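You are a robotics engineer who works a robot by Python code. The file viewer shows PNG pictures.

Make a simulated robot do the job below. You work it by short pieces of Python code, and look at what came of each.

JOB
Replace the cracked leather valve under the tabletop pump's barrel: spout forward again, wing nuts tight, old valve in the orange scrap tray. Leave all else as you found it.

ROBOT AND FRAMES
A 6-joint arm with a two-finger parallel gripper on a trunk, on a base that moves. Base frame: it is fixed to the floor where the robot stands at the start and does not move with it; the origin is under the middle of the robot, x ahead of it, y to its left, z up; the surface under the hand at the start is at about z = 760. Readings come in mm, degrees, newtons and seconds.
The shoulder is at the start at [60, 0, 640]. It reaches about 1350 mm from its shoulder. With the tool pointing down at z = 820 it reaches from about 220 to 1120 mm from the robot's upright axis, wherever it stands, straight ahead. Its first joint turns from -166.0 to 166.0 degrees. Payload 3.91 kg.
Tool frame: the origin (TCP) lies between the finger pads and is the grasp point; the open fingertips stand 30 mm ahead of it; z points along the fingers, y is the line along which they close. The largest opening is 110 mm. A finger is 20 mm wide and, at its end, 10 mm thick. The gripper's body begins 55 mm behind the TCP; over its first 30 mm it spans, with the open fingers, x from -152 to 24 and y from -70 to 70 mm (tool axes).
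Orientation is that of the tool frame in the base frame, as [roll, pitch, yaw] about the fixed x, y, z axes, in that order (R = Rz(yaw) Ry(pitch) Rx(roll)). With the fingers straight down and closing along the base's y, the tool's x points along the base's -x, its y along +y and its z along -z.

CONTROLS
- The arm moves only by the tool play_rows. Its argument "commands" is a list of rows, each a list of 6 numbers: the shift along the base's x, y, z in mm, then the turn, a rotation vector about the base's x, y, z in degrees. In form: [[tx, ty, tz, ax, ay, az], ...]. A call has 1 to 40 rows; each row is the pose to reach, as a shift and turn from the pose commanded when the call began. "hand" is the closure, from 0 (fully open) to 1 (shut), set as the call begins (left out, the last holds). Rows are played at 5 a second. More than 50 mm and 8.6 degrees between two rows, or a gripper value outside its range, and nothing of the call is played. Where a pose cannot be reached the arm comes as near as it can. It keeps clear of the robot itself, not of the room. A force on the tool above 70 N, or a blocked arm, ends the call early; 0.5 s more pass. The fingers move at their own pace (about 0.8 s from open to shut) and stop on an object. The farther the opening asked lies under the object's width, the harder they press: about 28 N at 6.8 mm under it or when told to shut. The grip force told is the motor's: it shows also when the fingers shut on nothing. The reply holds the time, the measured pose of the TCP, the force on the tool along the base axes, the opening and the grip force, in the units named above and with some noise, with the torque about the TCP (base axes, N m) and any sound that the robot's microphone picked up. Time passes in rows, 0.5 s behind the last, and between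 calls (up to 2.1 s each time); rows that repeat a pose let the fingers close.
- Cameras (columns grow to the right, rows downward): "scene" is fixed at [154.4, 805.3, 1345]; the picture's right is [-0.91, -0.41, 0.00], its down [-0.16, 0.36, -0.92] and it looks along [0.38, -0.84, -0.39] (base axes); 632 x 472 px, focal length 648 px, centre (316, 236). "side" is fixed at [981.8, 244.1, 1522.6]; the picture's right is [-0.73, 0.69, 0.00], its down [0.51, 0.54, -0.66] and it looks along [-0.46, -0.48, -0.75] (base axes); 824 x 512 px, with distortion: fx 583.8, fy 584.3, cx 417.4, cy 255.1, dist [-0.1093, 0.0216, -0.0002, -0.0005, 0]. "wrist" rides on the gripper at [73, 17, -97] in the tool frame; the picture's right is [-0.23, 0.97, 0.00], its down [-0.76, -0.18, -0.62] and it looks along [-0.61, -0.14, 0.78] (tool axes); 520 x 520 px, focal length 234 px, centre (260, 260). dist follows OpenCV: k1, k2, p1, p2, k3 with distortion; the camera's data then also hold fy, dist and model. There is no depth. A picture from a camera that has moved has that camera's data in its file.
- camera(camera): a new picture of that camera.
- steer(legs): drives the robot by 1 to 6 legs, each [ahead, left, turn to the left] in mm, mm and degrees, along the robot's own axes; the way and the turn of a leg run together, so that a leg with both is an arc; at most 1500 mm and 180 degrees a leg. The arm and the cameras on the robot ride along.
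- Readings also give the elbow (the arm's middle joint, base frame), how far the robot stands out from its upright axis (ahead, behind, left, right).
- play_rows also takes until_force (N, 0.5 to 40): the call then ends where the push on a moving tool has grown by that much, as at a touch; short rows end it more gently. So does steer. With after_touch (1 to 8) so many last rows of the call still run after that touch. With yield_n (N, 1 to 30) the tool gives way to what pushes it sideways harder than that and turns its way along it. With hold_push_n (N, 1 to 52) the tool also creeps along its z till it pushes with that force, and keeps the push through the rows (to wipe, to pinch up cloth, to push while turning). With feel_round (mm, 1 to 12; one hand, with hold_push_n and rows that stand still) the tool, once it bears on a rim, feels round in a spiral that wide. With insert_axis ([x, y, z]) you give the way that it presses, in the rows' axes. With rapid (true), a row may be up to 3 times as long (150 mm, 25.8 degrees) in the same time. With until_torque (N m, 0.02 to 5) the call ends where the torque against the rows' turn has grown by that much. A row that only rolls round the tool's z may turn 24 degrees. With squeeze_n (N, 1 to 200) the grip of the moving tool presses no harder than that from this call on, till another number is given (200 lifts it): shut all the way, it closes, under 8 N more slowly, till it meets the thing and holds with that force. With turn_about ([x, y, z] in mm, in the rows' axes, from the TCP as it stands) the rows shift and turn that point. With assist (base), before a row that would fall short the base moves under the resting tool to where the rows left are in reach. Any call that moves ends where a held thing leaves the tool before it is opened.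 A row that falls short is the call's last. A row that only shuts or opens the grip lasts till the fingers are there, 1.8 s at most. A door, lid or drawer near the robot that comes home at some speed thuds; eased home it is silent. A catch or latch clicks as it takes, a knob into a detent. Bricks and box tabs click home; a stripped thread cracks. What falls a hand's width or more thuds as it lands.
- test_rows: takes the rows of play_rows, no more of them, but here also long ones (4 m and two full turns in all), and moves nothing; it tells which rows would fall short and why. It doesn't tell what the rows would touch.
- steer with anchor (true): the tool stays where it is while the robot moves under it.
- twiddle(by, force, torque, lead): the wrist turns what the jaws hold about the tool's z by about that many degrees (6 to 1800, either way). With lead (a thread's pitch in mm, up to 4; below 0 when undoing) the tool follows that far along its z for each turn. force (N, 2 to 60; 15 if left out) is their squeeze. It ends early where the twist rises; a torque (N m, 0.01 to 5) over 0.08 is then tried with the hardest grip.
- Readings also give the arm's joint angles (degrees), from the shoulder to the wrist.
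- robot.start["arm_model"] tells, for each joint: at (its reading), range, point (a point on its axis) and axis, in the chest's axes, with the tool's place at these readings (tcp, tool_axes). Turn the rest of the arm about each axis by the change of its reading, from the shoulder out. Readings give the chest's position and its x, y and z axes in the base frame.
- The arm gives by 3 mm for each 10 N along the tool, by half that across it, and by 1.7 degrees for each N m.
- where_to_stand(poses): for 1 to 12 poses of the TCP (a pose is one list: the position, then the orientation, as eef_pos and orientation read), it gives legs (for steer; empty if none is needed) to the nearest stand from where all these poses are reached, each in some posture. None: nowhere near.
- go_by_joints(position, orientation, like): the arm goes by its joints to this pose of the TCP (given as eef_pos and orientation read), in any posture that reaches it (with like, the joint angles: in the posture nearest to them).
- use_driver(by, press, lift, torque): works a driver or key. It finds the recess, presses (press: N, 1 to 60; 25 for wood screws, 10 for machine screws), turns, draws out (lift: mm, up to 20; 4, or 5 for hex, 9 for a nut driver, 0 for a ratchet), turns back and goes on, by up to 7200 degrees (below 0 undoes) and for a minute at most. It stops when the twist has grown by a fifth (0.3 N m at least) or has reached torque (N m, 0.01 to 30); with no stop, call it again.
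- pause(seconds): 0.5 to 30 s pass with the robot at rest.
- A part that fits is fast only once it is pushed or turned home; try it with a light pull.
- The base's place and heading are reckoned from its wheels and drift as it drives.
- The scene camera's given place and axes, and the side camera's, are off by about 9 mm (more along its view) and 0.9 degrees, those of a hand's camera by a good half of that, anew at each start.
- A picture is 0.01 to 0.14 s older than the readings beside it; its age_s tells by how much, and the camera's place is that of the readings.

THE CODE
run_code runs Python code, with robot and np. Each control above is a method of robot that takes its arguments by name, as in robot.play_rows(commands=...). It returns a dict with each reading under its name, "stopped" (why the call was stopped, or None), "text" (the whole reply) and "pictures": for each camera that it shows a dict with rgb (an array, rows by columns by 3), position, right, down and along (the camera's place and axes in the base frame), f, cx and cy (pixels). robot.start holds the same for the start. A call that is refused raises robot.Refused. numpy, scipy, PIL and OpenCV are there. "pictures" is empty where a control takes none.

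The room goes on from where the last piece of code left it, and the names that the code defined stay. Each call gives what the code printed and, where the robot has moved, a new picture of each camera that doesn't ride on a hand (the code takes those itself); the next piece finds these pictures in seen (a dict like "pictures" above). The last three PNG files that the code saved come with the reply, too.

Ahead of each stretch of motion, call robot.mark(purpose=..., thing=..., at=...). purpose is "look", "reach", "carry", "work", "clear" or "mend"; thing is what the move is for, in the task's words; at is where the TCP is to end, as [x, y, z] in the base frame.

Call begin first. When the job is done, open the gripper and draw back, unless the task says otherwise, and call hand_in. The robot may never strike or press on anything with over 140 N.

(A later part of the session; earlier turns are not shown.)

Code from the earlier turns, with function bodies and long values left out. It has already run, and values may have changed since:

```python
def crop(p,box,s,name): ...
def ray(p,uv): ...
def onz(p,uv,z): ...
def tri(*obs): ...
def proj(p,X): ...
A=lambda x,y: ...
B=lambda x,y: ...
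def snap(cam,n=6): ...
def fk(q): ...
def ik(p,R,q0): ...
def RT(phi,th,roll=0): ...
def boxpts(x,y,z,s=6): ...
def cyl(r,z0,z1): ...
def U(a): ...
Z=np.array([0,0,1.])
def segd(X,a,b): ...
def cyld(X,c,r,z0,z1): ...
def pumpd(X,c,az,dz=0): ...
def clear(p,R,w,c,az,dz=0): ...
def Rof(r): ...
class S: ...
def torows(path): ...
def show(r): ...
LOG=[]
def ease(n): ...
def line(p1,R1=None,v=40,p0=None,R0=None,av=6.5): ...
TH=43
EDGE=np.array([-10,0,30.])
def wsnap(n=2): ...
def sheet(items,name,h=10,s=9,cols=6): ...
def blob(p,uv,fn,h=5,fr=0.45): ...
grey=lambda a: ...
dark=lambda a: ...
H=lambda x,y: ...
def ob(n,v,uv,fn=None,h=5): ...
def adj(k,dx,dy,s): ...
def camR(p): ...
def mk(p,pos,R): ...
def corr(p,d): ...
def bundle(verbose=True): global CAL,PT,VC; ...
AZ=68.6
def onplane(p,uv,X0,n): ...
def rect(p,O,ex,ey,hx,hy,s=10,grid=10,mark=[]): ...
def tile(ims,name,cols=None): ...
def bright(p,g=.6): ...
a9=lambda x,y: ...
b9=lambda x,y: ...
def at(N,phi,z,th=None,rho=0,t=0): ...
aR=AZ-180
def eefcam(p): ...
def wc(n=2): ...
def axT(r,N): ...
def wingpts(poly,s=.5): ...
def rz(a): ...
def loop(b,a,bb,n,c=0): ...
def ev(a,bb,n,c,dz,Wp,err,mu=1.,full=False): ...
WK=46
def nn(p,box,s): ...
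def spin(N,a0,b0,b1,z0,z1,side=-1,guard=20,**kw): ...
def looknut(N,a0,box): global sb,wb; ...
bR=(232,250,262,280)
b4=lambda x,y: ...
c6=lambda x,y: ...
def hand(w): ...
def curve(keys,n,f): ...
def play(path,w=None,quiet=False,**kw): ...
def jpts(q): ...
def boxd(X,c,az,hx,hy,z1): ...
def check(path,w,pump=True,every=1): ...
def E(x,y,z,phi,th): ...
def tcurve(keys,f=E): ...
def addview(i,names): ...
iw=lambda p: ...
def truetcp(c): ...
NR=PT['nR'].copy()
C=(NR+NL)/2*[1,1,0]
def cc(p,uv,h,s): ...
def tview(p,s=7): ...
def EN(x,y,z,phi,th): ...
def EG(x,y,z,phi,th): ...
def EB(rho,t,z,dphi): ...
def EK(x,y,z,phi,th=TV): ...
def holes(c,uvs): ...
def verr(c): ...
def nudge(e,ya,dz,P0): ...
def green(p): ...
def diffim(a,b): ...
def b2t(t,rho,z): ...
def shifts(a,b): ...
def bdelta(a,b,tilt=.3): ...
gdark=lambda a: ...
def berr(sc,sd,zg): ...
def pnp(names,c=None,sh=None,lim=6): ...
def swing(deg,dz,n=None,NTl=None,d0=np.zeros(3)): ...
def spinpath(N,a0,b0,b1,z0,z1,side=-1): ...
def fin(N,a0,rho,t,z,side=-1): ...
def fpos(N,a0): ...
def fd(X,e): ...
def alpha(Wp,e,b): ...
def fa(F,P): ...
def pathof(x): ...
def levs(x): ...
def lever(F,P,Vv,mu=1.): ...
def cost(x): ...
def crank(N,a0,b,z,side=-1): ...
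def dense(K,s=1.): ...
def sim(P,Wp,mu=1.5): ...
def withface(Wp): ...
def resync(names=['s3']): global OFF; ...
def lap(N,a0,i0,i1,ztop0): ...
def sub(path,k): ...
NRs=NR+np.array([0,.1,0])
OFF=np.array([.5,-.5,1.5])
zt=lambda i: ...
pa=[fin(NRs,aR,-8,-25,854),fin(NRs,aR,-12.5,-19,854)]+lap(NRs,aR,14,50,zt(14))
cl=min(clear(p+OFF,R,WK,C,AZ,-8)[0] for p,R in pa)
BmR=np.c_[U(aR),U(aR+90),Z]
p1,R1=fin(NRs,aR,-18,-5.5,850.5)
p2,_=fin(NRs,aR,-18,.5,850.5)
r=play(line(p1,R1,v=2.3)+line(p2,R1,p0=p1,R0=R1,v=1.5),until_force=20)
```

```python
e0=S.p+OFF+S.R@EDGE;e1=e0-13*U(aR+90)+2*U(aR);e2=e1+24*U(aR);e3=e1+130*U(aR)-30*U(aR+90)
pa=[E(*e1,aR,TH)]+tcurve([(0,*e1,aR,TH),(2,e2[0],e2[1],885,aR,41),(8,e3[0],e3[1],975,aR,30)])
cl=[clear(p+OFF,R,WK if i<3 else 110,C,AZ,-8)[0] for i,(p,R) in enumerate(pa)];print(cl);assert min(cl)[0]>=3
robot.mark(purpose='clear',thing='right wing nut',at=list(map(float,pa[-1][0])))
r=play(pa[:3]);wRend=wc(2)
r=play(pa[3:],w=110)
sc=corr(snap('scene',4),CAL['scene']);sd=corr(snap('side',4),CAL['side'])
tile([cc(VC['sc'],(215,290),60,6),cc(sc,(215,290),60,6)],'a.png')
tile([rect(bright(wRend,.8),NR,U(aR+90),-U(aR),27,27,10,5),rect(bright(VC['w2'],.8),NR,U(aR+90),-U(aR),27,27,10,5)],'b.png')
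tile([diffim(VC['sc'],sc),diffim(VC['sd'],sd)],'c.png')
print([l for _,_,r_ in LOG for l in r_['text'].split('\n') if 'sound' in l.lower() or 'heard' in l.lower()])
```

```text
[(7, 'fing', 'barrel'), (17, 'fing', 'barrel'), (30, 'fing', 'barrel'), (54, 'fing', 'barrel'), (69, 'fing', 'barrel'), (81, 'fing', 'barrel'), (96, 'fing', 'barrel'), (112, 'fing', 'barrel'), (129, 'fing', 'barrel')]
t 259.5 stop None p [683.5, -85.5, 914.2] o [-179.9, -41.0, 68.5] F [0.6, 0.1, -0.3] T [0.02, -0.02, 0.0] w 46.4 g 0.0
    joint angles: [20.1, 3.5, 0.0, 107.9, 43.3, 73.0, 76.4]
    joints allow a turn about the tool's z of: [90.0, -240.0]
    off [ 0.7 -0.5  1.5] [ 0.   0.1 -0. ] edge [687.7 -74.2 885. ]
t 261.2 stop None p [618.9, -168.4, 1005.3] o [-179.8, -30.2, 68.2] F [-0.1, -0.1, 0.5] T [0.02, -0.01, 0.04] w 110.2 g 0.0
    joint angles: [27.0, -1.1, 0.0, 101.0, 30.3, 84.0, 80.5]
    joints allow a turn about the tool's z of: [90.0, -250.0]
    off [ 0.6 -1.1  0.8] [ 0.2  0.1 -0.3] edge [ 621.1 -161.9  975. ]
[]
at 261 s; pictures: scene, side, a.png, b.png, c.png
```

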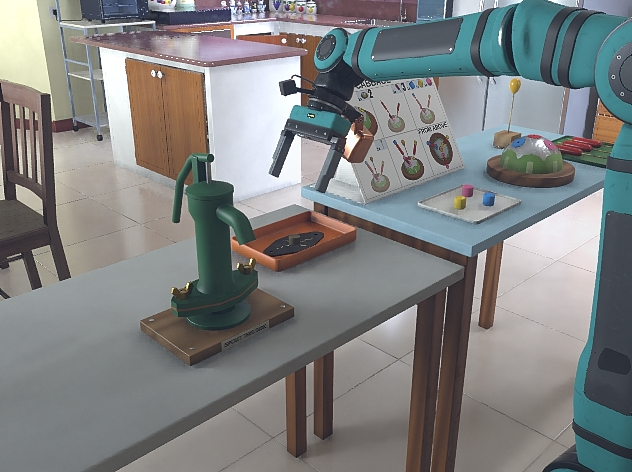

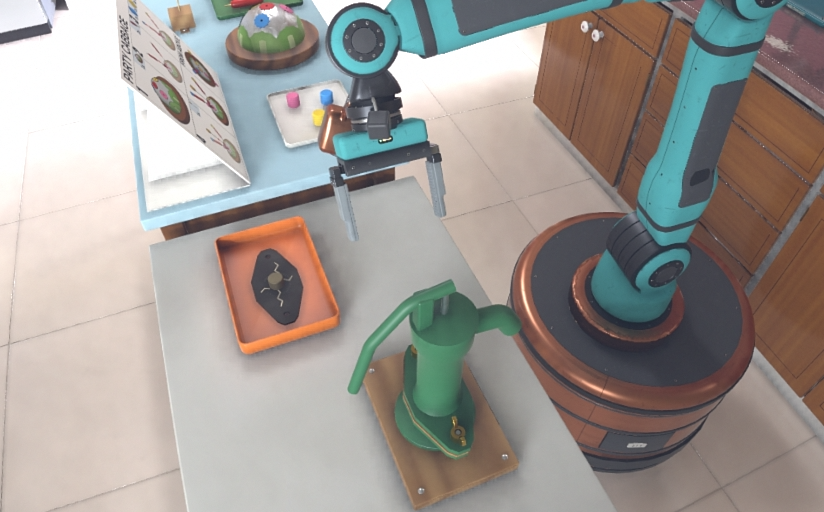

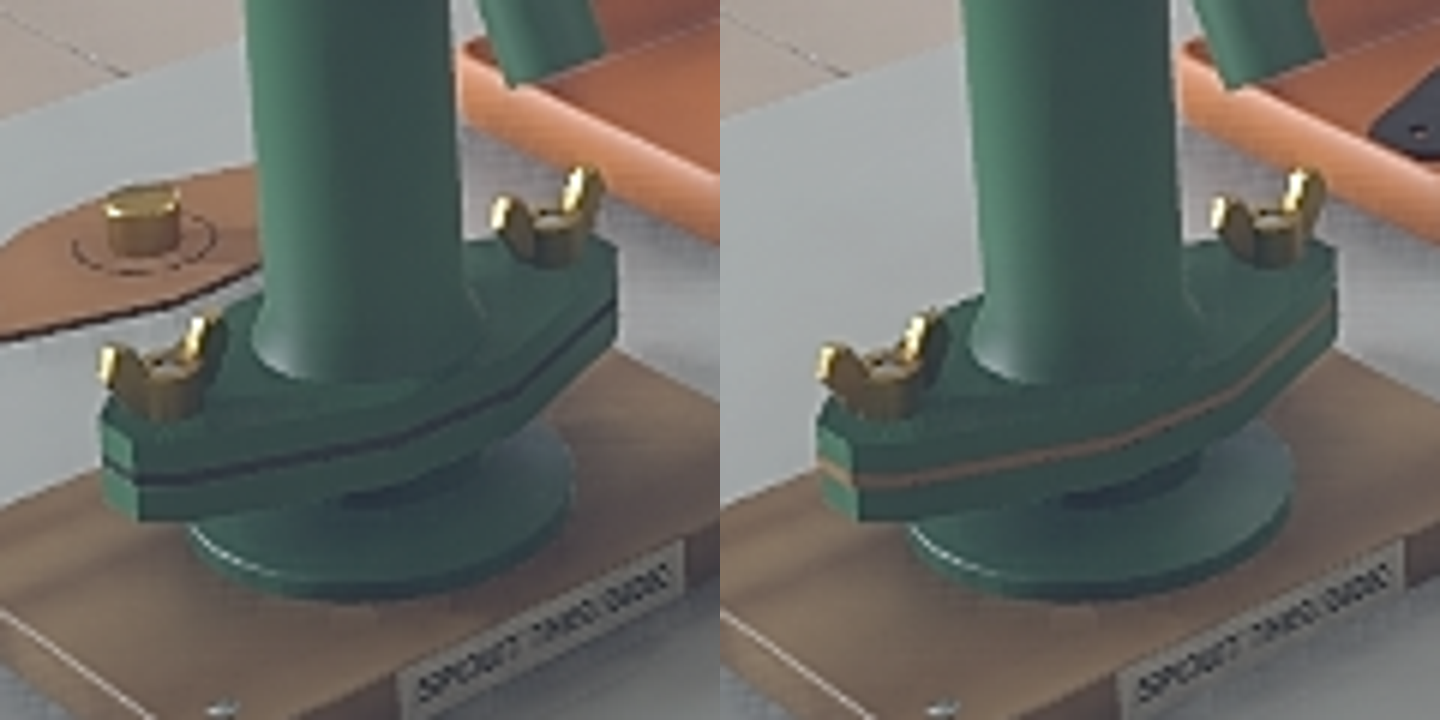

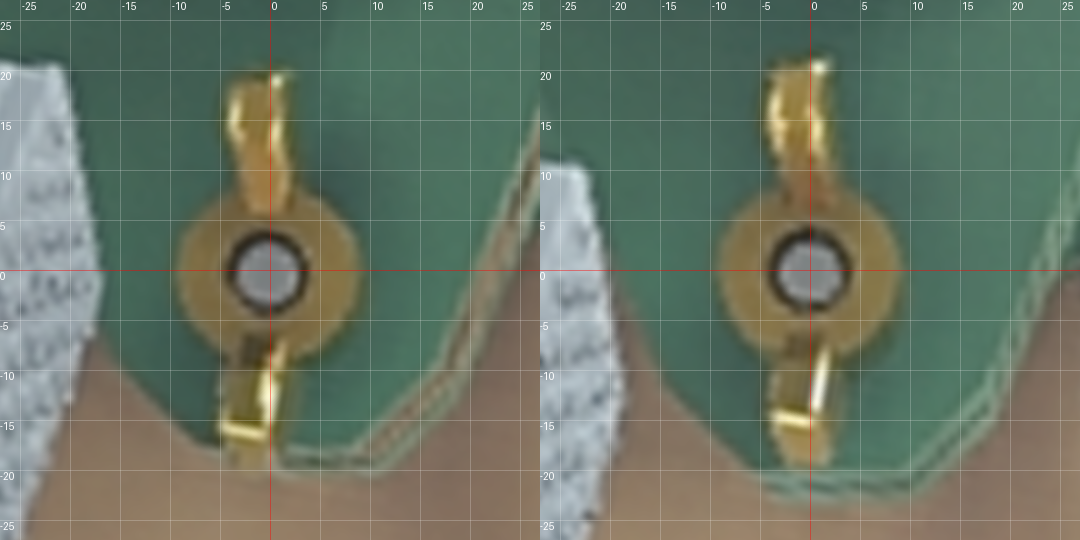

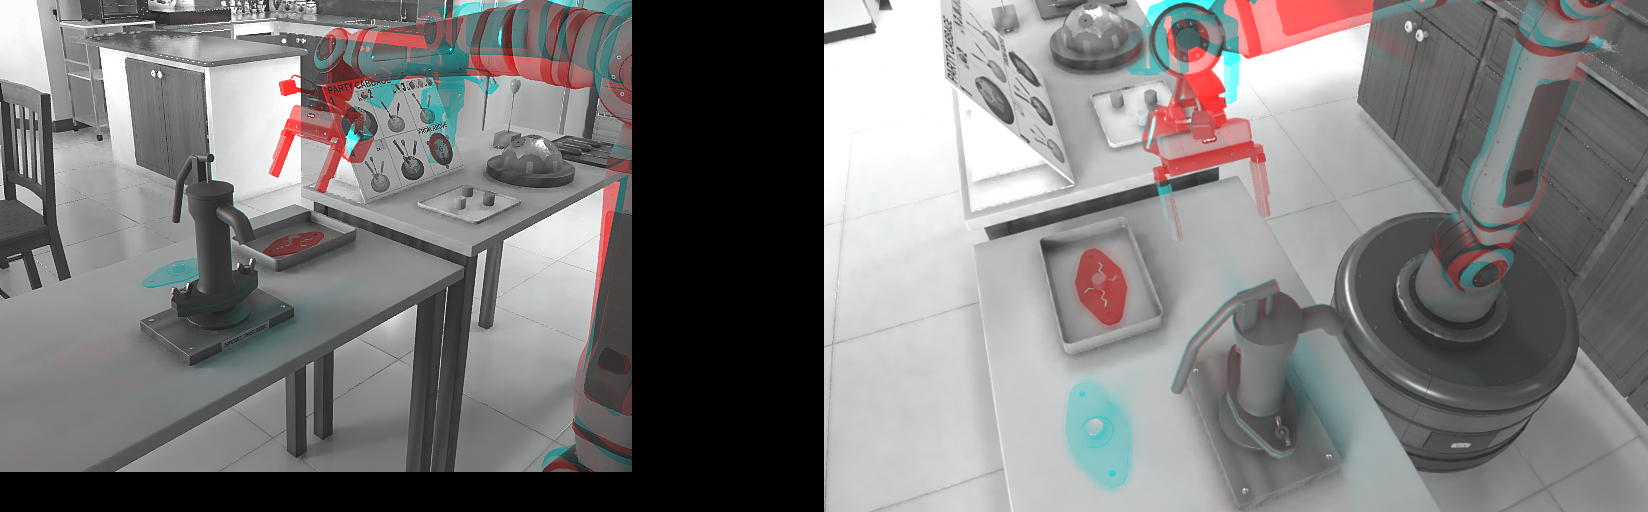

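Request:
hand_in()

```text
Handed in.
```

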